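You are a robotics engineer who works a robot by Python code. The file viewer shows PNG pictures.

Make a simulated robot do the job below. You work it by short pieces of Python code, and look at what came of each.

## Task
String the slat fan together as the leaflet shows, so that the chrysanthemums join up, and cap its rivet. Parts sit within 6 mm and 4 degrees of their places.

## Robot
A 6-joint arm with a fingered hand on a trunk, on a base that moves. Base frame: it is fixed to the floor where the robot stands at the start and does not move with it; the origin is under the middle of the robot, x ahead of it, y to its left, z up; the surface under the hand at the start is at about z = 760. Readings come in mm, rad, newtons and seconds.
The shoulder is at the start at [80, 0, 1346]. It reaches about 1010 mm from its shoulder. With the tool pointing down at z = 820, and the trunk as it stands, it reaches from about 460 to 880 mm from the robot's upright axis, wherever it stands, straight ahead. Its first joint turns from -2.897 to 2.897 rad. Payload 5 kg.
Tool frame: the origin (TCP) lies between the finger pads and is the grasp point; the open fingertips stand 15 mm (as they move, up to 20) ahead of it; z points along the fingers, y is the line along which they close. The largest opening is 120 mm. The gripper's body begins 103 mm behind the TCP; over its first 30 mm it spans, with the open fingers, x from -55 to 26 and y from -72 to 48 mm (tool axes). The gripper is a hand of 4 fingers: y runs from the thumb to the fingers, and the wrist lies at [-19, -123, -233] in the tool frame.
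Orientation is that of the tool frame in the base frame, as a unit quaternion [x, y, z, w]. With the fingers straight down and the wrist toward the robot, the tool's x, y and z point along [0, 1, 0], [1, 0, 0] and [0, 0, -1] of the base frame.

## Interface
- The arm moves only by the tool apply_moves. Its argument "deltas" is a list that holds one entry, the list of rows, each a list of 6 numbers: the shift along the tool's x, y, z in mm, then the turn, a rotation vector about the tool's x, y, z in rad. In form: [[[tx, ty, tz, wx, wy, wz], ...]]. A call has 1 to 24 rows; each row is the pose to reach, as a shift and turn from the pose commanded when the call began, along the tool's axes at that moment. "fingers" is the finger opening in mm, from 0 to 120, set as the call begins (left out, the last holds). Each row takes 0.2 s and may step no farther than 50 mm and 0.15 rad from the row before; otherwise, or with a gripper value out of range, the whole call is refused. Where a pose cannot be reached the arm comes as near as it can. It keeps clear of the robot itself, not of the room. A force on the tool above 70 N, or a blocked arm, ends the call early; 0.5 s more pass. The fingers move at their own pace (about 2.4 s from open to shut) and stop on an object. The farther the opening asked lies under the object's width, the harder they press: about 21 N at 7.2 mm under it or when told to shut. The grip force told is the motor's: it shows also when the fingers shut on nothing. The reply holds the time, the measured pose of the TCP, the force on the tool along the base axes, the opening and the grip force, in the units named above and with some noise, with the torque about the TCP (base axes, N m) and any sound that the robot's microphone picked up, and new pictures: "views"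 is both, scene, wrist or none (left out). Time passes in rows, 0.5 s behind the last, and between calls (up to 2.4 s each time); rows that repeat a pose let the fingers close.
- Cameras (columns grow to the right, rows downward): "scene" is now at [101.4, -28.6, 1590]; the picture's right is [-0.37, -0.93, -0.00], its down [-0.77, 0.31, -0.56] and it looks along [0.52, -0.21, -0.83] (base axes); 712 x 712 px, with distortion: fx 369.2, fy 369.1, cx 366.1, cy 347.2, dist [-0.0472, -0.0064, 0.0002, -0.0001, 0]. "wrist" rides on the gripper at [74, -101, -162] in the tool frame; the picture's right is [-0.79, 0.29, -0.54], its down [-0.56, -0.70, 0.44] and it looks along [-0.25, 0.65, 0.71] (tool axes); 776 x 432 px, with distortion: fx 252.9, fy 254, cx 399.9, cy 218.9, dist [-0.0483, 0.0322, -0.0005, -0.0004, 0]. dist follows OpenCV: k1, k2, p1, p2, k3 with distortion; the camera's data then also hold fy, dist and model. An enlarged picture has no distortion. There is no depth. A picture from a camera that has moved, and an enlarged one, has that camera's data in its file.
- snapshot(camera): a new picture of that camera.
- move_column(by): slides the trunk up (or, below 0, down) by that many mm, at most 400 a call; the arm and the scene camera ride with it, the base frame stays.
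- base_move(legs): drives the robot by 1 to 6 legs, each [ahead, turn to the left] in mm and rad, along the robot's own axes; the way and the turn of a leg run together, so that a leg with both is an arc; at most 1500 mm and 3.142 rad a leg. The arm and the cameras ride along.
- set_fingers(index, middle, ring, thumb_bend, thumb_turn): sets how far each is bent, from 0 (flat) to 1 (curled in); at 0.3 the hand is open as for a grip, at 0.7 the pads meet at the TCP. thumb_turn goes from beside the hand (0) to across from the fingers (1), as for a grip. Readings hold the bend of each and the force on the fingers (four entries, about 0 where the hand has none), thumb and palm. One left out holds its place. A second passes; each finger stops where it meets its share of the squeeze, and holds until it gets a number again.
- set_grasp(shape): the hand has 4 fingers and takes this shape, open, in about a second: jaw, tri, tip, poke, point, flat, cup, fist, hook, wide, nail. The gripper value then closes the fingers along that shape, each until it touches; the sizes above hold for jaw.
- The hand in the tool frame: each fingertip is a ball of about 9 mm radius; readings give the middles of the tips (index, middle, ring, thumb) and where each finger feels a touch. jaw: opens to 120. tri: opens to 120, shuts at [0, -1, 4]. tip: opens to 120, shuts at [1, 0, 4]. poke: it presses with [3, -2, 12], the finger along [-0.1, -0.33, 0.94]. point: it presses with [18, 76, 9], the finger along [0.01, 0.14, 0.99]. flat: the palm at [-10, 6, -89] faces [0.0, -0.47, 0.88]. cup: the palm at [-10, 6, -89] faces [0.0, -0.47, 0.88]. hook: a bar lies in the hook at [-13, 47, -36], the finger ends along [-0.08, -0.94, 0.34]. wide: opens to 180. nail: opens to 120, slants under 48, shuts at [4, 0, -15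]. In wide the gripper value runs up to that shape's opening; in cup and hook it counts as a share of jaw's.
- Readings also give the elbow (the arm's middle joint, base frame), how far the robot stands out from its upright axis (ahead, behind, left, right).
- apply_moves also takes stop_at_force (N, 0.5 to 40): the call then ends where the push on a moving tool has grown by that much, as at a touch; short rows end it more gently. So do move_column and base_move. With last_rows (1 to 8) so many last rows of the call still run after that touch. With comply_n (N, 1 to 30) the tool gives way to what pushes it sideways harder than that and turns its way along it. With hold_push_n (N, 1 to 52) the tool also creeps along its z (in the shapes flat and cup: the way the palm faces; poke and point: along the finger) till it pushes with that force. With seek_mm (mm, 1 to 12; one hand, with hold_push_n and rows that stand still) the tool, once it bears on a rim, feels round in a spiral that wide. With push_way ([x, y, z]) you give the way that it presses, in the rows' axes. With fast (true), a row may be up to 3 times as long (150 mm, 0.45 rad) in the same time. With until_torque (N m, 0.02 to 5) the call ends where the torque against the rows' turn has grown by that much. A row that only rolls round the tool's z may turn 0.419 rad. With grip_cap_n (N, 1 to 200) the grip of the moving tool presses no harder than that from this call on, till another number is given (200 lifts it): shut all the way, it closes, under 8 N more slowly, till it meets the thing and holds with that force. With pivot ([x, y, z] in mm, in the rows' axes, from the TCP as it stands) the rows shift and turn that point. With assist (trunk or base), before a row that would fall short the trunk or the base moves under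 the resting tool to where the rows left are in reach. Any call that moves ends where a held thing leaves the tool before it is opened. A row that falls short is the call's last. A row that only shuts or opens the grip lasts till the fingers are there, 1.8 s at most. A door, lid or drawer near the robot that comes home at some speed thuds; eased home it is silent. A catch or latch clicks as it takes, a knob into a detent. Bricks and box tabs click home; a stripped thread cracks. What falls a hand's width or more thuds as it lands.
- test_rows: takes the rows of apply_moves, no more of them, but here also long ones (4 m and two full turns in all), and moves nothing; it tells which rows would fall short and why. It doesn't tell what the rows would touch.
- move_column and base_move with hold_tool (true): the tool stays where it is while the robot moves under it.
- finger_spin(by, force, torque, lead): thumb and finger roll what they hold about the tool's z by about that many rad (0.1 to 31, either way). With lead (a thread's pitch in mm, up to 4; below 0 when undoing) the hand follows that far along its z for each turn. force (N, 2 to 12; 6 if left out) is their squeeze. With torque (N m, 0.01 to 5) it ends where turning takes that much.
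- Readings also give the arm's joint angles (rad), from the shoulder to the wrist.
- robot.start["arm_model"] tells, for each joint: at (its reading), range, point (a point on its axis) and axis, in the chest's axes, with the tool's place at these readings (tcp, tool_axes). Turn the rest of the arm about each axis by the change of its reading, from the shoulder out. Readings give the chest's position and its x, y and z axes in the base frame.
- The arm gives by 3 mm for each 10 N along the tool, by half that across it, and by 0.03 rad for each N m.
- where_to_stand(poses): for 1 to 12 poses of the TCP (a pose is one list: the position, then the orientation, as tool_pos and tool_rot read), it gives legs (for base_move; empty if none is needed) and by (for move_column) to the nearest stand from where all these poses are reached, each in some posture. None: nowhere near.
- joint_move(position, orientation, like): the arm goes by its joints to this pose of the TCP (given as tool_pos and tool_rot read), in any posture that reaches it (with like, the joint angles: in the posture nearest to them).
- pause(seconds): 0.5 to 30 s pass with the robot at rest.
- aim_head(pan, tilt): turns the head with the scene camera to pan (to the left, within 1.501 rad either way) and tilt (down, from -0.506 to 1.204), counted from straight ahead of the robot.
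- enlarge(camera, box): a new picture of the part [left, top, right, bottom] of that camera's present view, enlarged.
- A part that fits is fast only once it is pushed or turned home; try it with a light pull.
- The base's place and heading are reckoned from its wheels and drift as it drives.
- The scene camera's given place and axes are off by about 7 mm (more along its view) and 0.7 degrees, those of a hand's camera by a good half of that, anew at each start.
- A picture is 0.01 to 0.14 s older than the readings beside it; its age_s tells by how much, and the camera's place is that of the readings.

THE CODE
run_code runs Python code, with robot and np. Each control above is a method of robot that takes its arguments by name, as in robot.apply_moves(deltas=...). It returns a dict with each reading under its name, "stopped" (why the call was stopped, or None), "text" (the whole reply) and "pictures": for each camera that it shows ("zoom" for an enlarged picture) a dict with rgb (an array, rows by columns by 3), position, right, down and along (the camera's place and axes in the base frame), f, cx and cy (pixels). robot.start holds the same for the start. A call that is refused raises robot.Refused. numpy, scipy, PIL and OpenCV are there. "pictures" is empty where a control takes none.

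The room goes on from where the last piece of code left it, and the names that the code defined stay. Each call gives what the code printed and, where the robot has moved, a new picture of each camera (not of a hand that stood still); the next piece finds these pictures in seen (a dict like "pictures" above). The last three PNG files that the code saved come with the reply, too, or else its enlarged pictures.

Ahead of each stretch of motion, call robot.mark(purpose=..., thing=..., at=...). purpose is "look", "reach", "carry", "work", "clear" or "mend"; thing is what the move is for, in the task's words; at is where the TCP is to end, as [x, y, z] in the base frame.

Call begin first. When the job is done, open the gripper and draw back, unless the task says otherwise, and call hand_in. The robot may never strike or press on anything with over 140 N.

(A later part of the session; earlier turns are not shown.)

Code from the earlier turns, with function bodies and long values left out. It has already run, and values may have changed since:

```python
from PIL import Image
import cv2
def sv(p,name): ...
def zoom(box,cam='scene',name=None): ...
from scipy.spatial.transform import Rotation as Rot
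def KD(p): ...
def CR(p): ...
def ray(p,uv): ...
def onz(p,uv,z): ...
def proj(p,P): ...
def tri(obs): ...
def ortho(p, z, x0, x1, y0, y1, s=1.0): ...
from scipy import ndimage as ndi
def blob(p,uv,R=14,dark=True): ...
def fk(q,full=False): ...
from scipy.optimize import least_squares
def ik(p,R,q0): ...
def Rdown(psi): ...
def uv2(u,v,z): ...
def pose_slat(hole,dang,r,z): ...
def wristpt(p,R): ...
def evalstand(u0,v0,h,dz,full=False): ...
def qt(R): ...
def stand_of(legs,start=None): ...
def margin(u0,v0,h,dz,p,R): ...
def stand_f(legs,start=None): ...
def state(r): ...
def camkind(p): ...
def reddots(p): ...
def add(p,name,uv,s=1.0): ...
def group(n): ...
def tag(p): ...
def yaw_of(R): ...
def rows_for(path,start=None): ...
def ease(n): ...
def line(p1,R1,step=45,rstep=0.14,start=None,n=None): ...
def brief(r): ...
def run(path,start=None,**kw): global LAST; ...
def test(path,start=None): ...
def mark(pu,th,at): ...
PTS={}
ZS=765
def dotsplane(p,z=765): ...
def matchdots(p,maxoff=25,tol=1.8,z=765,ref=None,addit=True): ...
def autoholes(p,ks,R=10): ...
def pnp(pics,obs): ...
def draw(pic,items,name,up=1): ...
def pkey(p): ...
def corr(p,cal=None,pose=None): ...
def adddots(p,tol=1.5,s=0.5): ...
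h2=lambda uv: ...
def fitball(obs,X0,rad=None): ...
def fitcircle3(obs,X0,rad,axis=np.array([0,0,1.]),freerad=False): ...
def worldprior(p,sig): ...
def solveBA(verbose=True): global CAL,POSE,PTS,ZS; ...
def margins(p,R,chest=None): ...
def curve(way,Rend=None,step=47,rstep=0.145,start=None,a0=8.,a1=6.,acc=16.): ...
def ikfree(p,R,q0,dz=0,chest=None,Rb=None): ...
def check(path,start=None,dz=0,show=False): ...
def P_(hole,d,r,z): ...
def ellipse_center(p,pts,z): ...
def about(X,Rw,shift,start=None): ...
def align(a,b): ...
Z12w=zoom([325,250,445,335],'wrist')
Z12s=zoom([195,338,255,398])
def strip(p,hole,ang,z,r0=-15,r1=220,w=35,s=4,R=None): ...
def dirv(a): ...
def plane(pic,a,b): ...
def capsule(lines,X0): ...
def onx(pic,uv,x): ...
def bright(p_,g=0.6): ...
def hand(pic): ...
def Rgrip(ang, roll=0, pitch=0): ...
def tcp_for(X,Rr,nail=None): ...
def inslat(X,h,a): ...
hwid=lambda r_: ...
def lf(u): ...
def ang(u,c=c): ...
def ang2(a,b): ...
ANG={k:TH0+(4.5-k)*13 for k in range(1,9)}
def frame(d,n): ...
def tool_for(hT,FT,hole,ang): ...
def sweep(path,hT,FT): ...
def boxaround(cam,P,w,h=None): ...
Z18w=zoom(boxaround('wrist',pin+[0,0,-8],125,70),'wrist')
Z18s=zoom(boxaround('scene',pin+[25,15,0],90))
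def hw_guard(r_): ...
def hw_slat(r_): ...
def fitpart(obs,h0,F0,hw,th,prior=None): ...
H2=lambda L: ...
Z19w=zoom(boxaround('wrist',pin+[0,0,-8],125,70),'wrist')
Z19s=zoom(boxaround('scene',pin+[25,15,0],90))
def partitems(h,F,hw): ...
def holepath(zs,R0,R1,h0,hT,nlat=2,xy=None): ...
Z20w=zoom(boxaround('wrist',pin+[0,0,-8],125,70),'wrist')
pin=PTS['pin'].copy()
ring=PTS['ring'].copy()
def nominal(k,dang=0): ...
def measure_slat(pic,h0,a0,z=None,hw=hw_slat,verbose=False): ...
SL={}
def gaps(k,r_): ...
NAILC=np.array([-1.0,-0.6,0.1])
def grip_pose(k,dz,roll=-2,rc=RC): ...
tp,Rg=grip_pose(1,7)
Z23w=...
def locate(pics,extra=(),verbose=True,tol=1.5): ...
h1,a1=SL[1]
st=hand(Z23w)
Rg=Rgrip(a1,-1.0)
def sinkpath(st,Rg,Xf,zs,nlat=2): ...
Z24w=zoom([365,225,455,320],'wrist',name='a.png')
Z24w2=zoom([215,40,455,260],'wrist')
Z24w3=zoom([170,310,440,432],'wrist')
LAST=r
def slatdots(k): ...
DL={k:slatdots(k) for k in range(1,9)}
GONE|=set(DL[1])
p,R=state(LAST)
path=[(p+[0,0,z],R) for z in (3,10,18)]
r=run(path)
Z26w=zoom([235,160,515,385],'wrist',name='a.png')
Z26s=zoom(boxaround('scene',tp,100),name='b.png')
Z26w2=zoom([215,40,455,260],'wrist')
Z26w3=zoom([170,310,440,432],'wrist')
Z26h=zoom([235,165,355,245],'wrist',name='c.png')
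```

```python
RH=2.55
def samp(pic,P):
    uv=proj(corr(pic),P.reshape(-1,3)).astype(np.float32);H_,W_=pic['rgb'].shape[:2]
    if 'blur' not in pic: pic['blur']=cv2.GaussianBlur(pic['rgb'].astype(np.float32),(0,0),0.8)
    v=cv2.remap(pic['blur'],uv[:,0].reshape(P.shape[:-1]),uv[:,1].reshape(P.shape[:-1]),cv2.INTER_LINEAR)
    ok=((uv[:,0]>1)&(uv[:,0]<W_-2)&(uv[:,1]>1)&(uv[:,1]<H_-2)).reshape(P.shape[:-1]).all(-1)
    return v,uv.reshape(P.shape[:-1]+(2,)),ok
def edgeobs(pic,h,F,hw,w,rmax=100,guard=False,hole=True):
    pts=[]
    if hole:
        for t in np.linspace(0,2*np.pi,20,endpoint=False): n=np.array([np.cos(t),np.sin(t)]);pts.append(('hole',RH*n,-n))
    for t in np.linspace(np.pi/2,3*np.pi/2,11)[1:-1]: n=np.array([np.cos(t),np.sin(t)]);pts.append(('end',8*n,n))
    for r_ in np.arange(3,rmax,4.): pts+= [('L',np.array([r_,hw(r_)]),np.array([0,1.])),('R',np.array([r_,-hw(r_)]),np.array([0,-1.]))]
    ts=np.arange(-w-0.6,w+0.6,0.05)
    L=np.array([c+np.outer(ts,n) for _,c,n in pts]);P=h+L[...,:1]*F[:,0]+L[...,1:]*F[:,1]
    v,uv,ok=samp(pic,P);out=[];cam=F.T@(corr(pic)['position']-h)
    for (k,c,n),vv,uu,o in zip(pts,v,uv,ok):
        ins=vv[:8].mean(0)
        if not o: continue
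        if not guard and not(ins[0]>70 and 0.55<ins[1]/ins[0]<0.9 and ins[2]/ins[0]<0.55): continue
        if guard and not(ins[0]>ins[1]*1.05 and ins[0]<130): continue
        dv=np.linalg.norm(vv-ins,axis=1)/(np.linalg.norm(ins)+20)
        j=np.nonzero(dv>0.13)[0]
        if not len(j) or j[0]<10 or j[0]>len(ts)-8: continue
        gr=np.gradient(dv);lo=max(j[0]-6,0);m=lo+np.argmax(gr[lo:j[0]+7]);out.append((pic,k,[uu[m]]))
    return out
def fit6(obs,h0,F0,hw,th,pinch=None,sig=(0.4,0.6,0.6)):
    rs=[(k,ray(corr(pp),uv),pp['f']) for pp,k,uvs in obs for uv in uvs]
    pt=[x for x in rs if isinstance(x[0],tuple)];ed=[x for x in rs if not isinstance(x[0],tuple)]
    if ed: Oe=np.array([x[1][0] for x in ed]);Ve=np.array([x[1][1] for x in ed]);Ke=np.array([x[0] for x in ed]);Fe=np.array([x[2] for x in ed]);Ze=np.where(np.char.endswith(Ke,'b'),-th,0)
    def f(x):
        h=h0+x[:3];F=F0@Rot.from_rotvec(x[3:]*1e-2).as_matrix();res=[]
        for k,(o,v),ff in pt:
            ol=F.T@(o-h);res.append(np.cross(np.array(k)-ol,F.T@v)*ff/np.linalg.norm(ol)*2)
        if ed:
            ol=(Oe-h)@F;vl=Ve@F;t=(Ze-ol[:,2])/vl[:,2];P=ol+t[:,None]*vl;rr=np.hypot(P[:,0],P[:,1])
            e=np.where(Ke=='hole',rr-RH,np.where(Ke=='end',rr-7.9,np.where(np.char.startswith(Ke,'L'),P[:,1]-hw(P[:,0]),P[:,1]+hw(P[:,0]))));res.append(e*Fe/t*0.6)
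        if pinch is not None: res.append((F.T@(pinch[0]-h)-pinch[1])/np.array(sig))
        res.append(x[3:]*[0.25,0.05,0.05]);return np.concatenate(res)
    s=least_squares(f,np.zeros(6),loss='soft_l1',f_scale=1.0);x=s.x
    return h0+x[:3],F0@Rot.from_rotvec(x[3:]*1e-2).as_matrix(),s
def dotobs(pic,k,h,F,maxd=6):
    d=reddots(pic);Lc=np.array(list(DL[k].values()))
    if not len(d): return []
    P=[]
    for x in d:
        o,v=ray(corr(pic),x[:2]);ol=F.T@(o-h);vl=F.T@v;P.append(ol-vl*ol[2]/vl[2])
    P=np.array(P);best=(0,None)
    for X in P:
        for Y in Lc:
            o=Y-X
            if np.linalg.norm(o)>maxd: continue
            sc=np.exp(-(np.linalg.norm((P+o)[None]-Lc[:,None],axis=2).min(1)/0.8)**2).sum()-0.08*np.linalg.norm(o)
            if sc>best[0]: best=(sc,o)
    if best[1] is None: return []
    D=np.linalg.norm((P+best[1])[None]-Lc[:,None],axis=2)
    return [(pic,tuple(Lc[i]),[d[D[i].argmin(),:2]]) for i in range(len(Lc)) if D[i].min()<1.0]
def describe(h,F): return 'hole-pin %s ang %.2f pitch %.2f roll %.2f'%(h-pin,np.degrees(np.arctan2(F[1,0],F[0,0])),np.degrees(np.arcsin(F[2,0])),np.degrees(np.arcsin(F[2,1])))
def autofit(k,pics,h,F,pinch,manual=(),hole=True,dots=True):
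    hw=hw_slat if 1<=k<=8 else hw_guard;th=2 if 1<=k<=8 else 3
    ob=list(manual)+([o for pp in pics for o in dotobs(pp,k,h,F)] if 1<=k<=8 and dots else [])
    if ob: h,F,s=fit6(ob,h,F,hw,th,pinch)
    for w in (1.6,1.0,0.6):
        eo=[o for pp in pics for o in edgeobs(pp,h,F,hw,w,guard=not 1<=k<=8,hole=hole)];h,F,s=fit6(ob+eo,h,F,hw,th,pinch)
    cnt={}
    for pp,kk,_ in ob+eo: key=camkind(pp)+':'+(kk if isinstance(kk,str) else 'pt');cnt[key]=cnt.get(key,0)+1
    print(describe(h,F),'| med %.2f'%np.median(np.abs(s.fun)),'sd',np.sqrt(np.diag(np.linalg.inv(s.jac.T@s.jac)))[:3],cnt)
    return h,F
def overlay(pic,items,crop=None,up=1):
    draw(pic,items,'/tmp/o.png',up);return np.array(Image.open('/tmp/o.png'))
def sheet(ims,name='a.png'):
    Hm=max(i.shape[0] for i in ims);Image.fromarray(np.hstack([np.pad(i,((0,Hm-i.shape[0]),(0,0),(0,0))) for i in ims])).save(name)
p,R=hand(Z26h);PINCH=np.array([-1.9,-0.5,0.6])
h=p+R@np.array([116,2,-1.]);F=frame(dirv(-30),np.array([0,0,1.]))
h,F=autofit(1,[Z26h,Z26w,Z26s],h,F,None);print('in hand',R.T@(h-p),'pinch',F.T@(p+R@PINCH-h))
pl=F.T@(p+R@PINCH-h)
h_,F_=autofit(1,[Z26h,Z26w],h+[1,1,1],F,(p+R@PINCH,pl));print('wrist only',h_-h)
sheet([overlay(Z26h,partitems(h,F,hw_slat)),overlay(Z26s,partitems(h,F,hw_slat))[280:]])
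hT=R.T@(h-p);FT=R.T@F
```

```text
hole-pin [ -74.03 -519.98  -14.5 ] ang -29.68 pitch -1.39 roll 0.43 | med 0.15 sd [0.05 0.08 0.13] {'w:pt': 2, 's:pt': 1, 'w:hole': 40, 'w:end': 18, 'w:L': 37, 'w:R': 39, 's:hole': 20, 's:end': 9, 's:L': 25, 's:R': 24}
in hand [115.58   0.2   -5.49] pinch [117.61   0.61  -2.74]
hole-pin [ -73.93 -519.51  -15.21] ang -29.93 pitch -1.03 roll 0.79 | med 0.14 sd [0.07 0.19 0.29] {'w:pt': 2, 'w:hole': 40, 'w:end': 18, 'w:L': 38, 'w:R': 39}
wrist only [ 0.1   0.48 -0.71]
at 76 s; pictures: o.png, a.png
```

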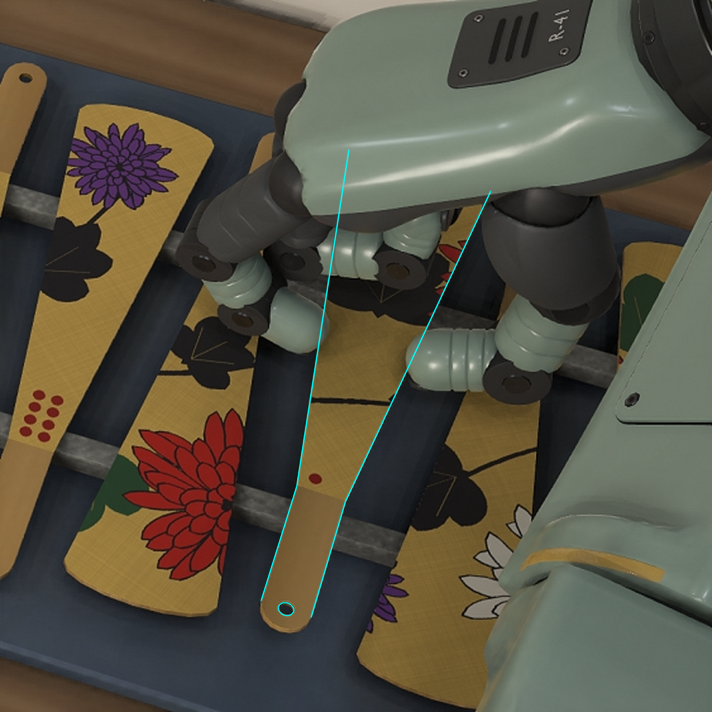

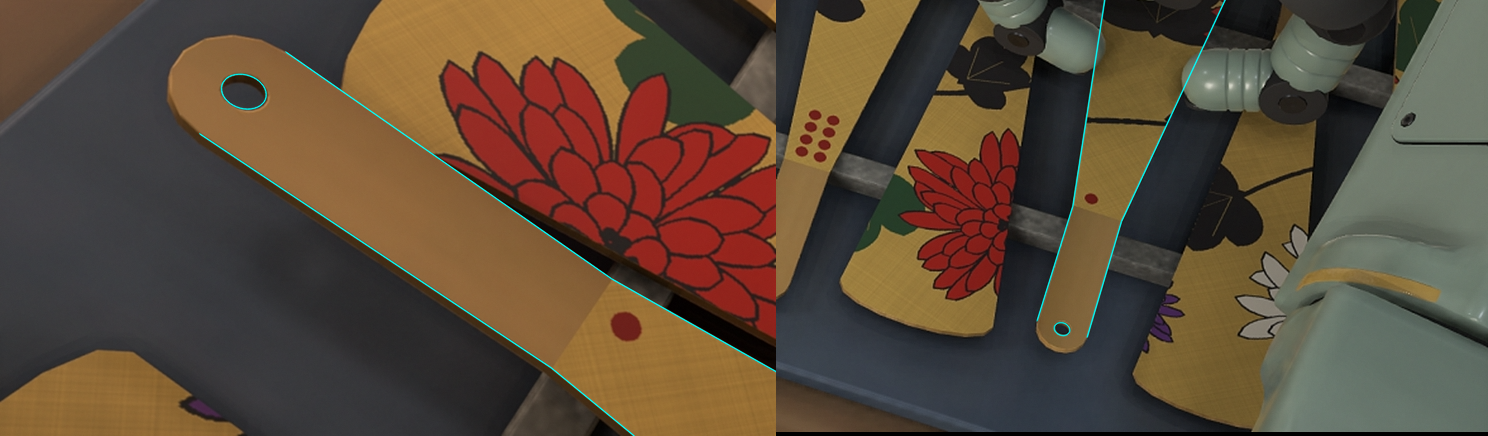

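```python
def overlay(pic,items,up=1):
    im=cv2.resize(pic['rgb'],None,fx=up,fy=up,interpolation=cv2.INTER_CUBIC).copy();q=corr(pic)
    for it in items:
        if it[0]=='circ':
            t=np.linspace(0,2*np.pi,40);P=it[1]+it[2]*np.stack([np.cos(t),np.sin(t),0*t],1)
        else: P=np.array(it[1])
        uv=(proj(q,P)+0.5)*up-0.5
        cv2.polylines(im,[np.round(uv*16).astype(np.int32)],False,it[-1] if isinstance(it[-1],tuple) else (0,255,255),1,cv2.LINE_AA,4)
    return im
def partitems(h,F,hw):
    t=np.linspace(0,2*np.pi,40);rr=np.array([0,48,201.])
    out=[('line',h+RH*(np.outer(np.cos(t),F[:,0])+np.outer(np.sin(t),F[:,1])))]
    for s_ in (1,-1): out.append(('line',h+np.outer(rr,F[:,0])+s_*np.outer(hw(rr),F[:,1])))
    return out
HOLD={}
def sethold(k,pic,h,F):
    p,R=hand(pic);HOLD.update(k=k,hT=R.T@(h-p),FT=R.T@F,pl=F.T@(p+R@PINCH-h))
sethold(1,Z26h,h,F)
VW={}
def pinviews():
    VW['a']=zoom(boxaround('wrist',pin+[0,0,-8],125,70),'wrist');p,R=hand(VW['a']);h=p+R@HOLD['hT'];d=R@HOLD['FT'][:,0]
    VW['b']=zoom(boxaround('wrist',h+50*d,190,125),'wrist');VW['c']=zoom([330,290,600,432],'wrist')
    VW['s']=zoom(boxaround('scene',pin+35*d+[0,0,-5],90))
def refit(scene=True,hole=True,manual=()):
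    k=HOLD['k'];p,R=hand(VW['a'])
    h,F=autofit(k,[VW['a'],VW['b']]+([VW['s']] if scene else []),p+R@HOLD['hT'],R@HOLD['FT'],(p+R@PINCH,HOLD['pl']),manual=manual,hole=hole)
    print('  in hand',R.T@(h-p),'was',HOLD['hT'],'pinch',F.T@(p+R@PINCH-h))
    return h,F
def showpin(h,F,name='a.png'):
    hw=hw_slat if 1<=HOLD['k']<=8 else hw_guard
    it=[('circ',ring,12.9,(255,0,255)),('line',[ring,pin],(255,0,255))]+partitems(h,F,hw)
    u=proj(corr(VW['s']),pin)[0];x0=int(np.clip(u[0]-260,0,712-440));y0=int(np.clip(u[1]-300,0,712-436))
    print('scene crop origin',x0,y0,'pred pin w',proj(corr(VW['a']),pin)[0],'s',u)
    sheet([overlay(VW['a'],it),overlay(VW['s'],it)[y0:y0+436,x0:x0+440]],name)
st=hand(Z26h)
tp,Rt=tool_for(hT,FT,pin+[0,0,8],ANG[1]+0.6)
path=curve([(645,-490,803,56),(660,-170,826,70),(685,-10,824,97),(tp[0],tp[1],tp[2],yaw_of(Rt))],Rend=Rt,start=st)
check(path);sw=sweep(path,hT,FT);print(sw[-9:])
print(ikfree(tp+[0,0,-33],Rt,np.array([-1,1,0,.6,.6,-1.7,-1.7])))
```

```text
17 rows; min margins [ 27.5    0.03 886.38] [16  4  7]
every row is in reach
[[-118.54  559.48  829.22 -136.34  768.71  826.88]
 [-153.17  542.49  829.27 -184.72  750.1   827.3 ]
 [-182.63  529.12  828.78 -238.51  731.54  827.18]
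 [-207.38  521.25  828.04 -291.25  713.78  826.79]
 [-233.38  517.37  827.01 -343.56  696.14  826.14]
 [-266.44  516.85  824.53 -398.16  680.4   824.02]
 [-295.21  521.5   820.04 -441.47  672.19  819.82]
 [-312.42  525.81  816.84 -466.06  668.97  816.8 ]
 [-317.18  527.14  815.94 -472.7   668.25  815.94]]
(array([-1.07,  0.98,  0.  ,  0.66,  0.62, -1.63, -1.58]), array([  18.79,    0.38, 1032.53]))
at 76 s; pictures: scene, wrist
```

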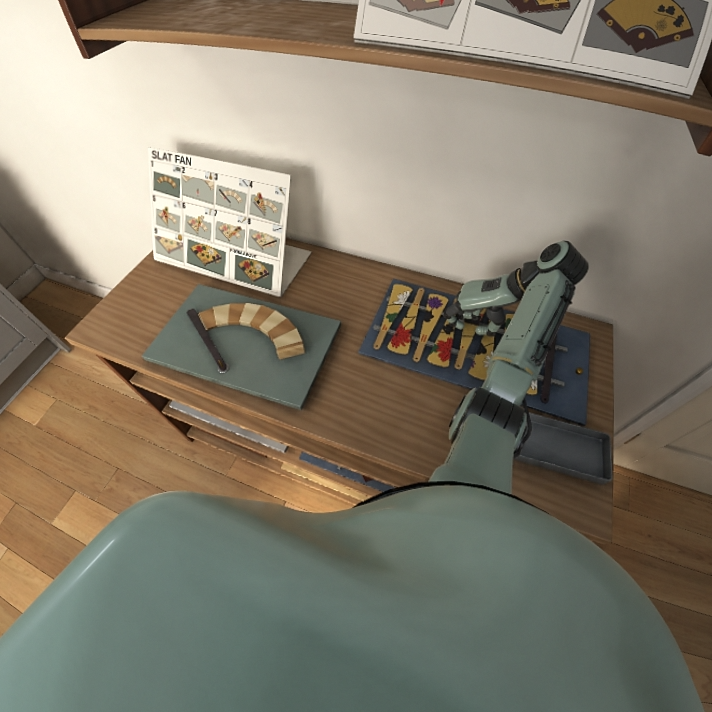

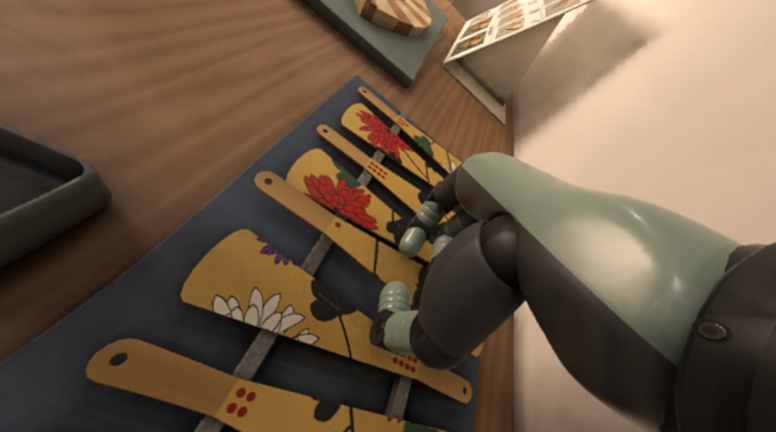

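```python
mark('carry','slat 1',tp)
r=run(path,start=st);print(r['fingertips'],r.get('touch'))
pinviews();h,F=refit();showpin(h,F)
```

```text
{'time': 79.8, 'tool_pos': [720.9, 78.5, 813.0], 'wrist_force': [0.2, 0.6, -0.6], 'wrist_torque': [0.02, -0.01, 0.04], 'gripper_width': 24.8, 'gripper_force': 4.9, 'finger forces': [3.9, 0.1, 0.0, 0.0, 3.8, 0.0], 'joint angles': [-1.07, 0.98, 0.0, 0.76, 0.63, -1.71, -1.53]} yaw 111.07 z-axis [  37.1  -13.4 -999.2] chest z 1226.2 stopped None
['touch: [[-1.6, 15.5, -6.3], -, -, [-1.7, -16.0, -6.2]]', "joints allow a turn about the tool's z of: [3.316, -0.175]"]
[[4.5, 21.4, -15.0], [-10.9, -2.4, -66.1], [-32.7, -5.6, -76.1], [2.7, -22.7, -16.0]] [[-1.6, 15.5, -6.3], None, None, [-1.7, -16.0, -6.2]]
hole-pin [-1.2   0.79 13.3 ] ang 20.50 pitch -2.63 roll 0.05 | med 0.21 sd [0.06 0.07 0.12] {'w:pt': 1, 's:pt': 1, 'w:hole': 40, 'w:end': 12, 'w:R': 35, 'w:L': 32, 's:hole': 20, 's:end': 7, 's:L': 25, 's:R': 24}
  in hand [114.73   0.04 -10.27] was [115.58   0.2   -5.49] pinch [117.11   0.61  -2.46]
scene crop origin 130 138 pred pin w [406.26 186.13] s [390.33 438.76]
at 80 s; pictures: scene, wrist, a.png
```

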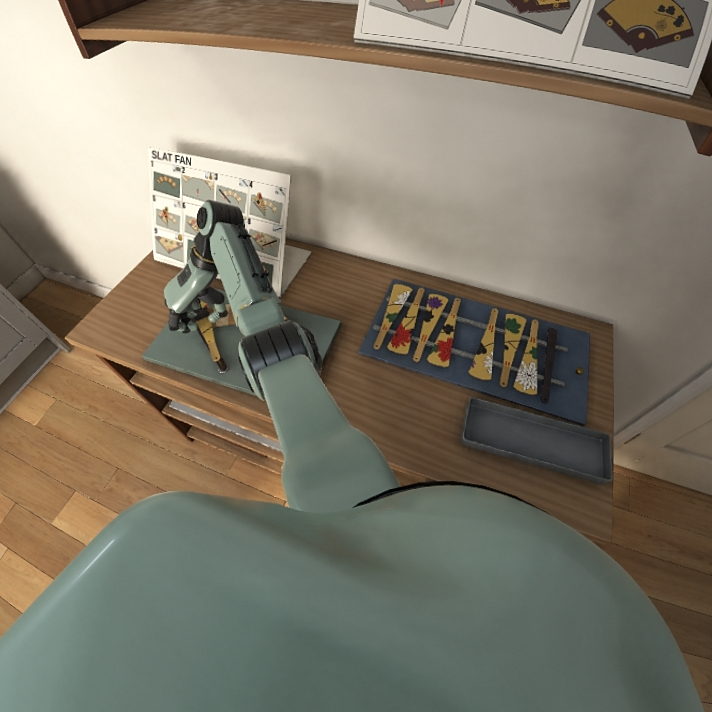

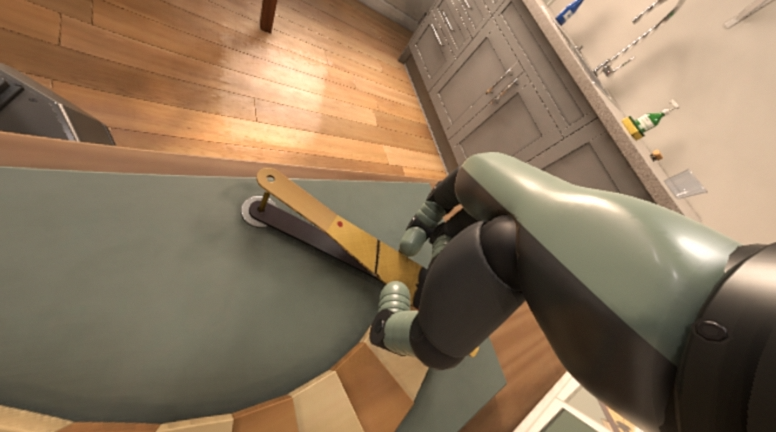

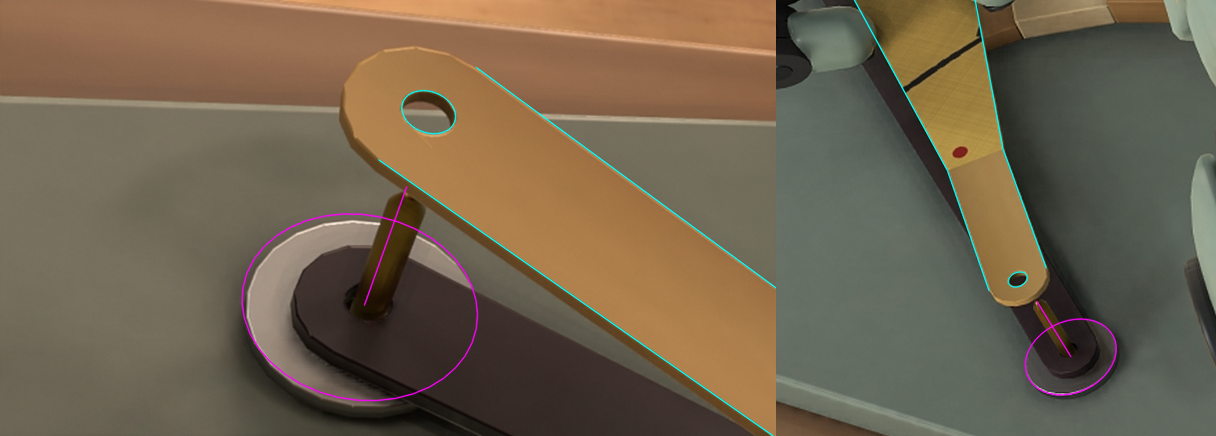

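```python
def ringfit(pic,arc=None,rad=None,w=2.0):
    c=ring.copy();r0=12.75 if rad is None else rad
    th=np.radians(np.arange(0,360,6.) if arc is None else np.arange(arc[0],arc[1],4.))
    for it,ww in enumerate((w,1.0,0.6)):
        ts=np.arange(-ww,ww,0.05);N=np.stack([np.cos(th),np.sin(th),0*th],1);P=c+(r0+ts)[None,:,None]*N[:,None]
        v,uv,ok=samp(pic,P);g=ndi.gaussian_filter1d(v.mean(2),2,axis=1,order=1);j=g.argmin(1);st_=-g.min(1)
        Q=P[np.arange(len(th)),j][ok&(st_>0.8)]
        if rad is None: s=least_squares(lambda x:np.linalg.norm(Q[:,:2]-x[:2],axis=1)-x[2],[c[0],c[1],r0],loss='cauchy',f_scale=0.12);r0=s.x[2]
        else: s=least_squares(lambda x:np.linalg.norm(Q[:,:2]-x[:2],axis=1)-r0,c[:2],loss='cauchy',f_scale=0.15 if it else 0.4)
        c[:2]=s.x[:2]
    return proj(corr(pic),c)[0],c-ring,r0,len(Q),np.median(np.abs(s.fun))
for pp in (Z12w,Z18w,Z19w,Z20w,Z12s,Z18s,Z19s): print(camkind(pp),ringfit(pp)[1:])
for pp in (Z12w,Z18w,Z19w,Z20w): print('arc w',ringfit(pp,(110,250),12.72)[1:])
for pp in (Z12s,Z18s,Z19s): print('arc s',ringfit(pp,(110,250),12.9)[1:])
print(ringfit(VW['a'],(100,290),12.72),ringfit(VW['s'],(100,290),12.9))
```

```text
w (array([-0.12, -0.16,  0.  ]), np.float64(12.76988793266837), 57, np.float64(0.04876268034660036))
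w (array([-0.06,  0.05,  0.  ]), np.float64(12.823035725648687), 57, np.float64(0.04543915912434038))
w (array([-0.02, -0.01,  0.  ]), np.float64(12.82014623083291), 55, np.float64(0.04667332939739666))
w (array([-0.05,  0.06,  0.  ]), np.float64(12.853965170554416), 49, np.float64(0.048215458399695876))
s (array([-0.  ,  0.11,  0.  ]), np.float64(12.957287165791094), 57, np.float64(0.04945052682257156))
s (array([-0.09,  0.14,  0.  ]), np.float64(12.89401372221355), 34, np.float64(0.04606288262332203))
s (array([0.  , 0.12, 0.  ]), np.float64(12.953716157837555), 42, np.float64(0.049912252485561304))
arc w (array([-0.24, -0.16,  0.  ]), 12.72, 35, np.float64(0.04558652723696888))
arc w (array([-0.2 ,  0.09,  0.  ]), 12.72, 30, np.float64(0.04837576360917506))
arc w (array([-0.15, -0.01,  0.  ]), 12.72, 30, np.float64(0.045278921332330135))
arc w (array([-0.21,  0.06,  0.  ]), 12.72, 27, np.float64(0.044081301492653324))
arc s (array([-0.11,  0.08,  0.  ]), 12.9, 35, np.float64(0.04332428538760702))
arc s (array([-0.08,  0.12,  0.  ]), 12.9, 35, np.float64(0.04983612563013473))
arc s (array([-0.07,  0.1 ,  0.  ]), 12.9, 35, np.float64(0.048273517473422345))
(array([366.69, 310.86]), array([ 0.84, -0.2 ,  0.  ]), 12.72, 44, np.float64(0.051614319654824214)) (array([424.56, 494.63]), array([-0.17, -0.07,  0.  ]), 12.9, 47, np.float64(0.04690137069483491))
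at 80 s; pictures: none, as the robot has not moved
```

```python
def tie(scene=True,extra=()):
    for key,rad in (('a',12.83),('s',12.95)):
        if key=='s' and not scene: continue
        uv,off,_,n,m=ringfit(VW[key],(75,215) if HOLD['k']>4 else (100,260),rad)
        print('  ring',key,off[:2],n,'%.2f'%m,end=' ')
        if n>=12 and m<0.15: locate([VW[key]],[(VW[key],'ring',uv,0.3)]+([e for e in extra] if key=='a' else []),verbose=False)
    print()
def thread(h,F,zs=None,dang=0.0,bias=0.0):
    st=hand(VW['a']);p,R=st;hT=R.T@(h-p);z0=(h-pin)[2]
    Rt=Rot.from_rotvec([0,0,np.radians(dang)]).as_matrix()@R
    zs=[max(z0-3,5.5),max(z0-7,4.2),2,-1,-4,-6] if zs is None else zs
    return holepath(zs,R,Rt,h,hT,xy=pin[:2]+bias*F[:2,0]),st
G0=set(GONE)
tie();h,F=refit();sethold(1,VW['a'],h,F)
path,st=thread(h,F);mark('carry','slat 1',path[-1][0])
r=run(path,start=st,stop_at_force=2.5);print(r['fingertips'],r.get('touch'))
pinviews();tie();h,F=refit(hole=False);showpin(h,F)
```

```text
ring a [ 0.97 -0.15] 36 0.00   ring s [-0.12 -0.1 ] 39 0.05 
hole-pin [-1.76  0.5  14.23] ang 20.54 pitch -2.72 roll -0.18 | med 0.24 sd [0.06 0.07 0.12] {'w:pt': 1, 's:pt': 1, 'w:hole': 40, 'w:end': 12, 'w:R': 35, 'w:L': 31, 's:hole': 20, 's:end': 7, 's:L': 25, 's:R': 24}
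  in hand [114.56  -0.37 -10.89] was [115.58   0.2   -5.49] pinch [116.99   0.96  -2.99]
{'time': 81.3, 'tool_pos': [724.1, 77.4, 791.5], 'wrist_force': [0.2, 0.1, 0.3], 'wrist_torque': [0.0, -0.01, 0.03], 'gripper_width': 24.8, 'gripper_force': 5.1, 'finger forces': [3.8, 0.0, 0.0, 0.0, 3.8, 0.1], 'joint angles': [-1.07, 0.98, 0.0, 0.69, 0.63, -1.65, -1.57]} yaw 110.96 z-axis [  36.7  -11.5 -999.3] chest z 1226.2 stopped None
['touch: [[-0.2, 15.4, -6.1], -, -, [-1.9, -15.8, -5.9]]', "joints allow a turn about the tool's z of: [3.316, -0.175]"]
[[4.5, 21.4, -15.0], [-10.9, -2.4, -66.1], [-32.7, -5.6, -76.1], [2.7, -22.7, -16.0]] [[-0.2, 15.4, -6.1], None, None, [-1.9, -15.8, -5.9]]
  ring a [ 0.96 -0.48] 27 0.04   ring s [-0.15 -0.14] 40 0.05 
hole-pin [ 0.36  0.16 -6.32] ang 20.34 pitch -2.66 roll 0.02 | med 0.17 sd [0.1  0.1  0.19] {'w:pt': 1, 's:pt': 1, 'w:end': 18, 'w:L': 35, 'w:R': 30, 's:end': 8, 's:L': 25, 's:R': 24}
  in hand [114.7    0.   -10.46] was [114.56  -0.37 -10.89] pinch [117.1    0.7   -2.52]
scene crop origin 130 138 pred pin w [406.01 192.43] s [390.87 438.98]
at 81 s; pictures: scene, wrist, a.png
```

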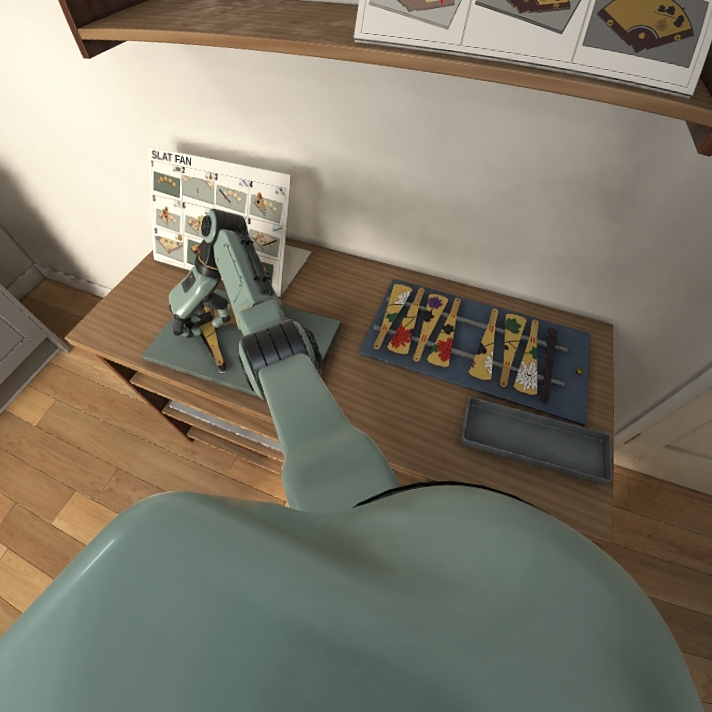

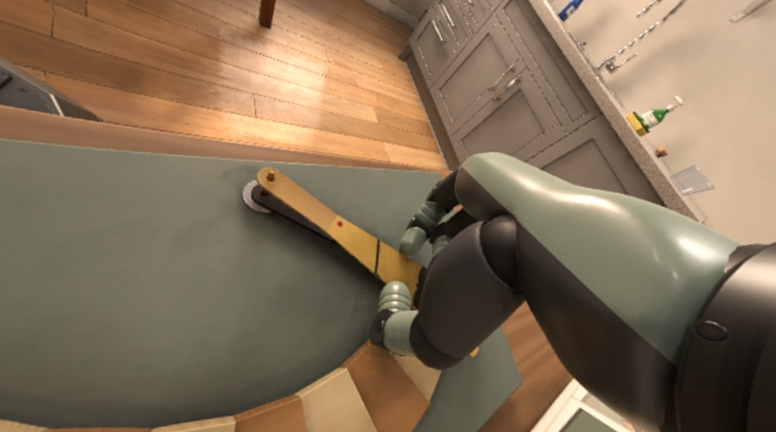

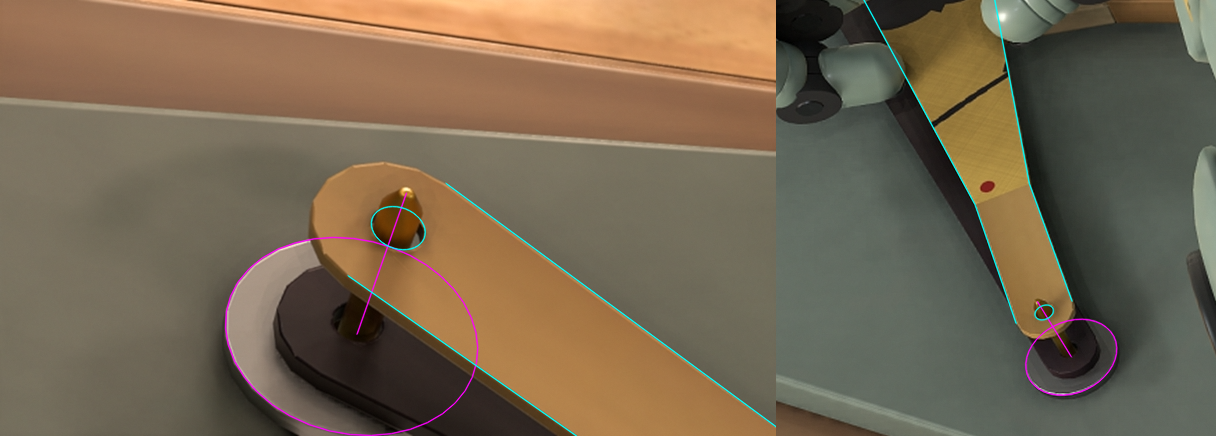

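```python
def seat(k): return ring[2]+(3 if k==0 else 3+2.1*k if k<9 else 3+2.1*8+3)
def angof(F): return np.degrees(np.arctan2(F[1,0],F[0,0]))
def swung(st,h,dxy,dang,dz):
    p,R=st;Rz=Rot.from_rotvec([0,0,np.radians(dang)]).as_matrix();return h+Rz@(p-h)+np.r_[dxy,dz],Rz@R
sethold(1,VW['a'],h,F);st=hand(VW['a'])
zp=(h+HOLD['pl'][0]*F[:,0])[2]-seat(1);print('pinch above seat',zp)
dxy=(pin-h)[:2]+0.1*F[:2,0];da=ANG[1]+1.5-angof(F)
path=[swung(st,h,dxy*min(1,t*2),da*t,-zp+z) for t,z in ((.35,zp-3),(.7,zp-6.5),(1,4.2),(1,2.8),(1,1.8),(1,0.9),(1,0))]
path+=[swung(st,h,dxy,da-0.6,-zp),swung(st,h,dxy,da-1.1,-zp),swung(st,h,dxy,da-1.1,-zp+0.9)]
mark('carry','slat 1',path[-1][0])
r=run(path,start=st,stop_at_force=1.5,last_rows=3);print(r['fingertips'],r.get('touch'))
pinviews();tie();h,F=refit(hole=False);print('pinch above seat',(h+HOLD['pl'][0]*F[:,0])[2]-seat(1),'hole',h[2]-seat(1))
Zs=zoom(boxaround('scene',ring+95*dirv(22),110));sheet([overlay(VW['b'],partitems(*nominal(0),hw_guard)+partitems(*nominal(1),hw_slat)),overlay(Zs,partitems(*nominal(0),hw_guard)+partitems(*nominal(1),hw_slat))])
```

```text
pinch above seat 13.150894232574387
{'time': 84.0, 'tool_pos': [723.0, 76.8, 782.4], 'wrist_force': [-0.6, 0.0, -0.6], 'wrist_torque': [0.0, 0.01, 0.01], 'gripper_width': 24.8, 'gripper_force': 5.5, 'finger forces': [3.5, 0.0, 0.0, 0.1, 3.7, 0.0], 'joint angles': [-1.07, 0.98, 0.0, 0.66, 0.62, -1.63, -1.58]} yaw 110.96 z-axis [  35.8  -17.8 -999.2] chest z 1226.2 stopped None
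['touch: [[-0.5, 15.0, -6.8], -, -, [-1.8, -15.9, -5.0]]', "joints allow a turn about the tool's z of: [3.316, -0.175]", 'a touch in row 6; it went on from row 8']
[[4.1, 21.5, -14.5], [-10.9, -2.4, -66.1], [-32.7, -5.6, -76.1], [2.7, -22.7, -16.0]] [[-0.5, 15.0, -6.8], None, None, [-1.8, -15.9, -5.0]]
  ring a [1.35 0.83] 32 0.28   ring s [-0.17 -0.1 ] 40 0.05 
hole-pin [  0.53   0.61 -22.84] ang 19.78 pitch 0.19 roll 0.12 | med 0.16 sd [0.09 0.11 0.2 ] {'w:pt': 1, 's:pt': 1, 'w:end': 16, 'w:L': 33, 'w:R': 27, 's:end': 9, 's:L': 25, 's:R': 24}
  in hand [115.13   1.59  -3.97] was [114.7    0.   -10.46] pinch [117.13   0.07  -1.93]
pinch above seat 2.4342972401740326 hole 2.0520957354540315
at 84 s; pictures: scene, wrist, a.png
```

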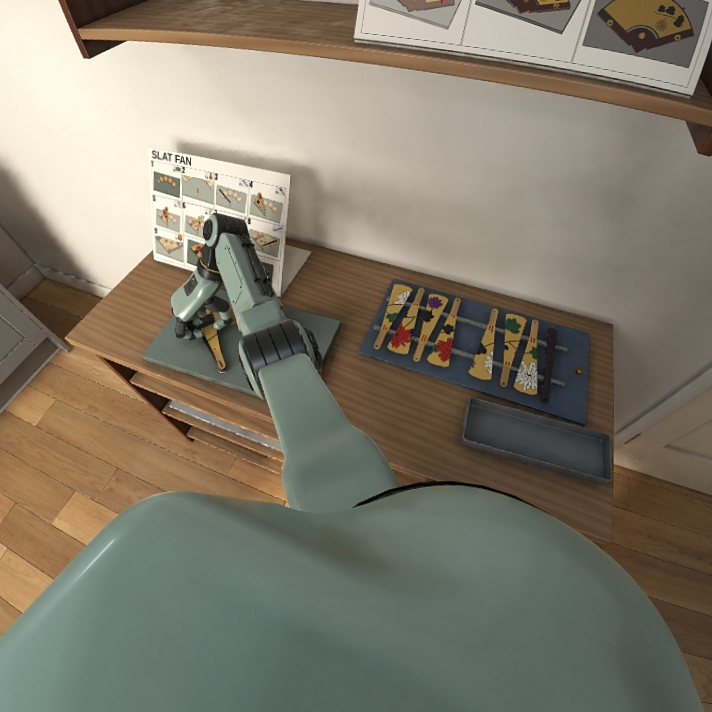

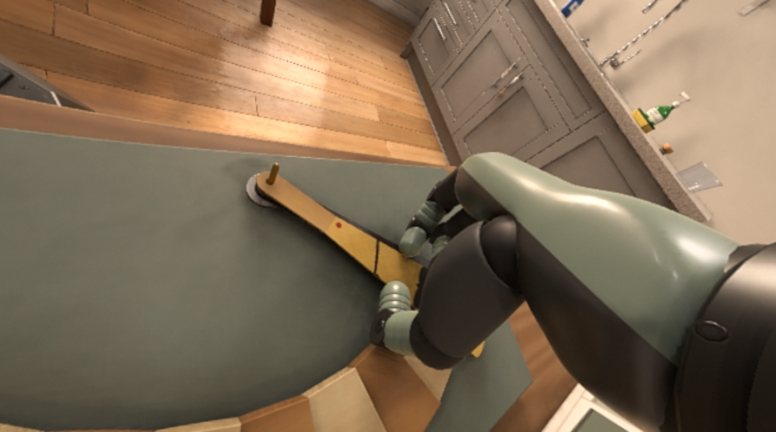

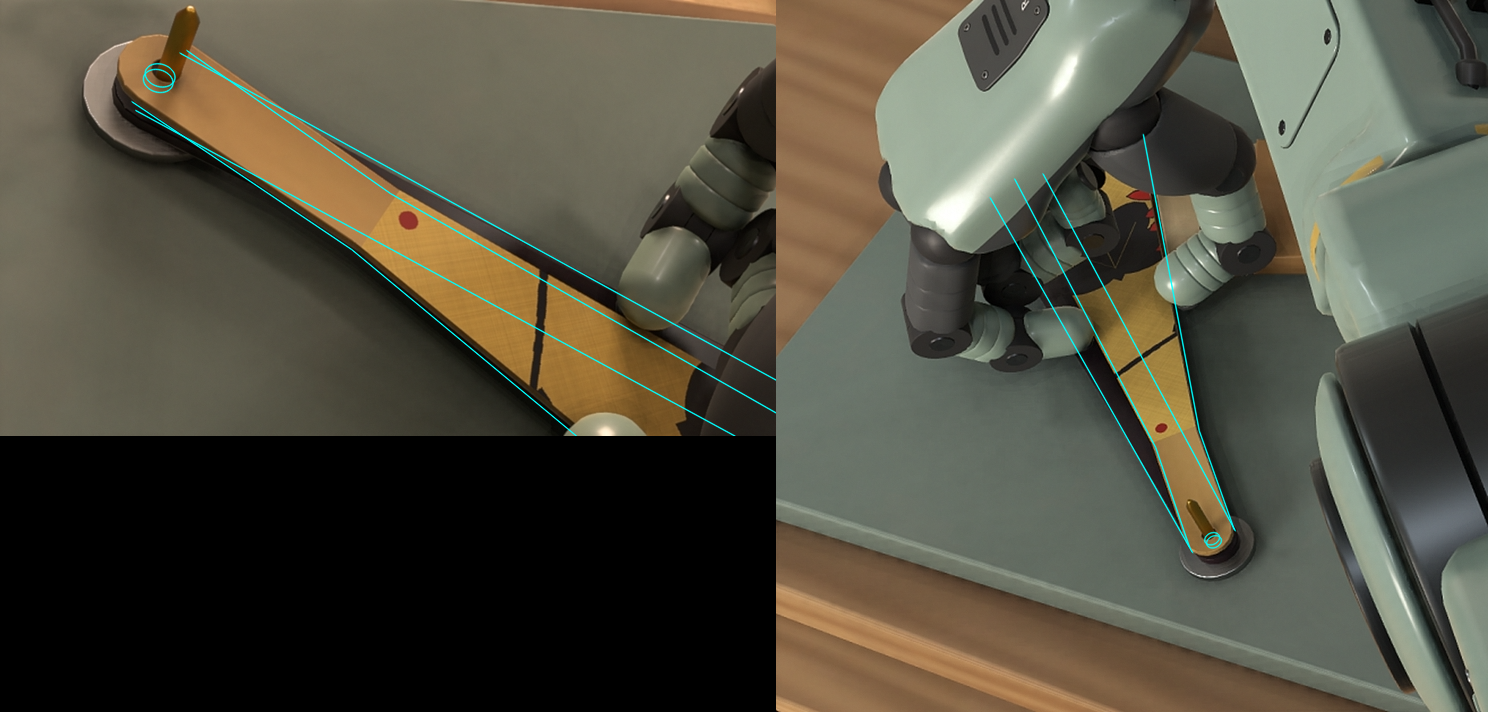

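```python
def rows_for(path,start=None):
    p0,R0=state(LAST) if start is None else start;out=[];prev=np.zeros(3)
    for p,R in path:
        w=Rot.from_matrix(R0.T@R).as_rotvec();a=np.linalg.norm(w)
        if a>1:
            w2=w/a*(a-2*np.pi)
            if np.linalg.norm(w2-prev)<np.linalg.norm(w-prev): w=w2
        prev=w;out.append([float(x) for x in np.r_[R0.T@(p-p0),w]])
    return out
def brief(r):
    print('t',r['time'],'pos',r['tool_pos'],'yaw %.1f'%yaw_of(state(r)[1]),'F',r['wrist_force'],'w',r['gripper_width'],'ff',[r['finger forces'][i] for i in (0,4)],'chest',r['chest position'][2],'q6',r['joint angles'][5],[l for l in r['text'].split('\n') if l.split(':')[0] not in robot.start and not l.startswith('joints allow')])
def check(path,start=None,quiet=True):
    q=np.array(LAST['joint angles']);m=[]
    for p,R in path: q,mm=ikfree(p,R,q);m.append(mm)
    m=np.array(m);print(len(path),'rows; min margins',m.min(0),m.argmin(0));return m.min(0)
def here():
    return hand(robot.snapshot(camera='wrist')['pictures']['wrist'])
st=hand(VW['a']);p,R=st;l=dirv(angof(F)+90)
mark('clear','slat 1',p+[0,0,72])
r=run([(p+0.6*l,R),(p+0.6*l,R),(p+0.6*l+[0,0,1],R),(p+0.6*l+[0,0,4],R)],start=st,fingers=32);print(r['fingertips'],r.get('touch'))
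Zr=zoom([235,150,515,385],'wrist');sheet([overlay(Zr,partitems(*nominal(1),hw_slat))])
if max(r['finger forces'])<0.5:
    r=robot.move_column(by=70);LAST=r;brief(r)
```

```text
t 85.8 pos [723.4, 77.3, 786.5] yaw 111.0 F [-0.9, 0.5, -0.1] w 31.4 ff [0.0, 0.0] chest 1226.2 q6 -1.642 []
[[3.9, 25.2, -14.0], [-10.8, -5.5, -55.1], [-33.0, -7.6, -65.8], [2.7, -25.9, -15.1]] None
t 87.3 pos [723.0, 77.4, 855.2] yaw 111.0 F [-0.5, -0.4, 0.8] w 31.4 ff [0.0, 0.0] chest 1296.2 q6 -1.644 []
at 87 s; pictures: scene, wrist, a.png
```

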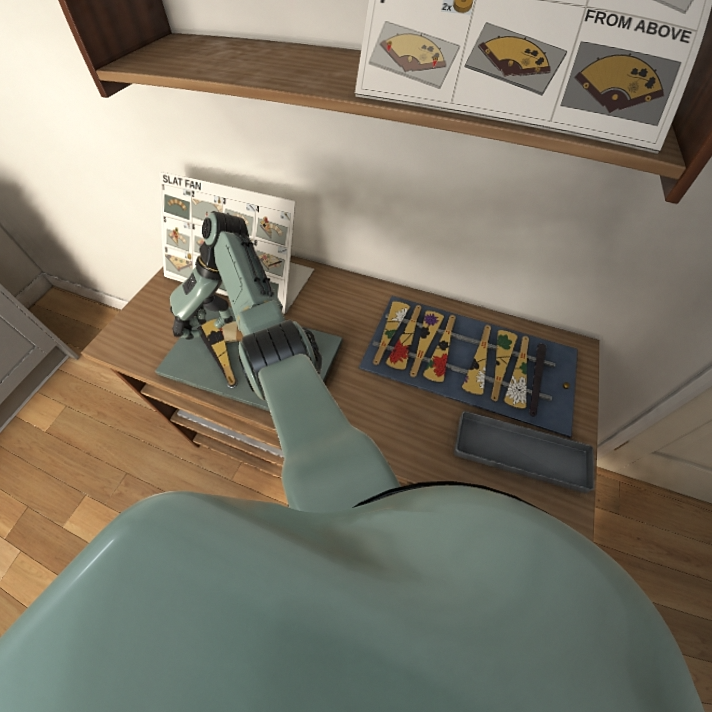

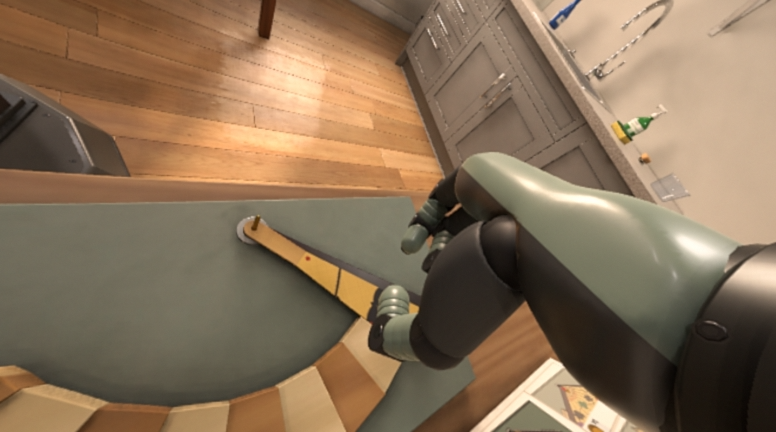

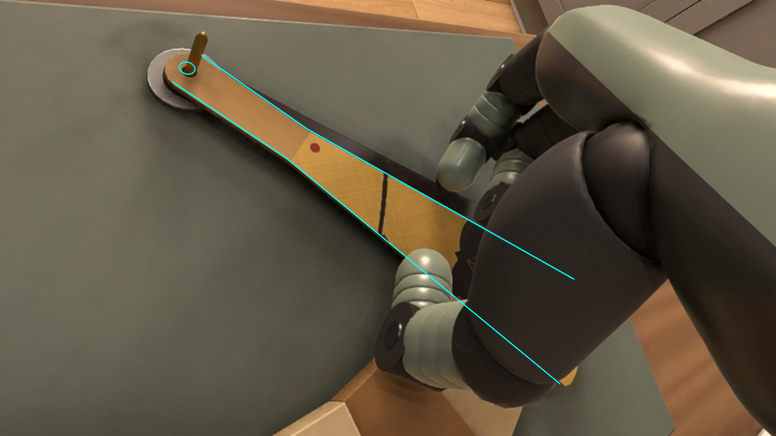

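```python
RC=121.
def matviews(k):
    VW['m']=[zoom([215,40,455,260],'wrist'),zoom([150,290,440,432],'wrist'),zoom([380,290,560,432],'wrist')];VW['f']=zoom([345,215,475,335],'wrist')
    locate(VW['m']);st=hand(VW['f']);print('  nail mid',inslat(st[0]+st[1]@NAILC,*SL[k]),'yaw err %.2f roll %.2f'%((yaw_of(st[1])-SL[k][1]-90+180)%360-180,np.degrees(np.arcsin(st[1][2,1]))));return st
def pregrasp(k,via,fingers=30,rstep=0.145,roll=-1.0,dz=7):
    st=here();tp,Rg=grip_pose(k,dz,roll,RC);yw=SL[k][1]+90
    if yw>180: yw-=360
    path=curve(via+[(tp[0],tp[1],tp[2],yw)],Rend=Rg,start=st,rstep=rstep);m=check(path)
    if len(path)>24 or m[0]<5 or m[1]<0.02: print('not run');return None
    mark('reach','slat %d'%k,tp);kw=dict(fast=True) if rstep>0.15 else {}
    run(path,start=st,fingers=fingers,**kw);print(LAST['fingertips'][0],LAST['fingertips'][3]);return matviews(k)
st=pregrasp(2,[(700,-50,848,60),(685,-240,822,-20),(686,-365,798,-88)],rstep=0.2)
if st is not None:
    Zs=zoom([165,290,285,410]);sheet([overlay(VW['f'],partitems(SL[2][0],frame(dirv(SL[2][1]),np.array([0,0,1.])),hw_slat)),overlay(Zs,partitems(*nominal(0),hw_guard)+partitems(*nominal(1),hw_slat))])
```

```text
24 rows; min margins [ 28.1    0.04 914.64] [ 0 23 12]
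t 92.6 pos [688.1, -402.0, 777.1] yaw -118.7 F [-0.2, 0.9, 0.2] w 30.5 ff [0.0, 0.0] chest 1296.1 q6 -1.958 []
[3.7, 23.7, -14.9] [2.1, -24.4, -15.3]
w n 14 corr [ 1.6   0.97  1.58 -0.01  1.02 -1.46] rms 0.40
  nail mid [122.6    1.9    5.92] yaw err -0.04 roll -1.25
at 93 s; pictures: scene, wrist, a.png
```

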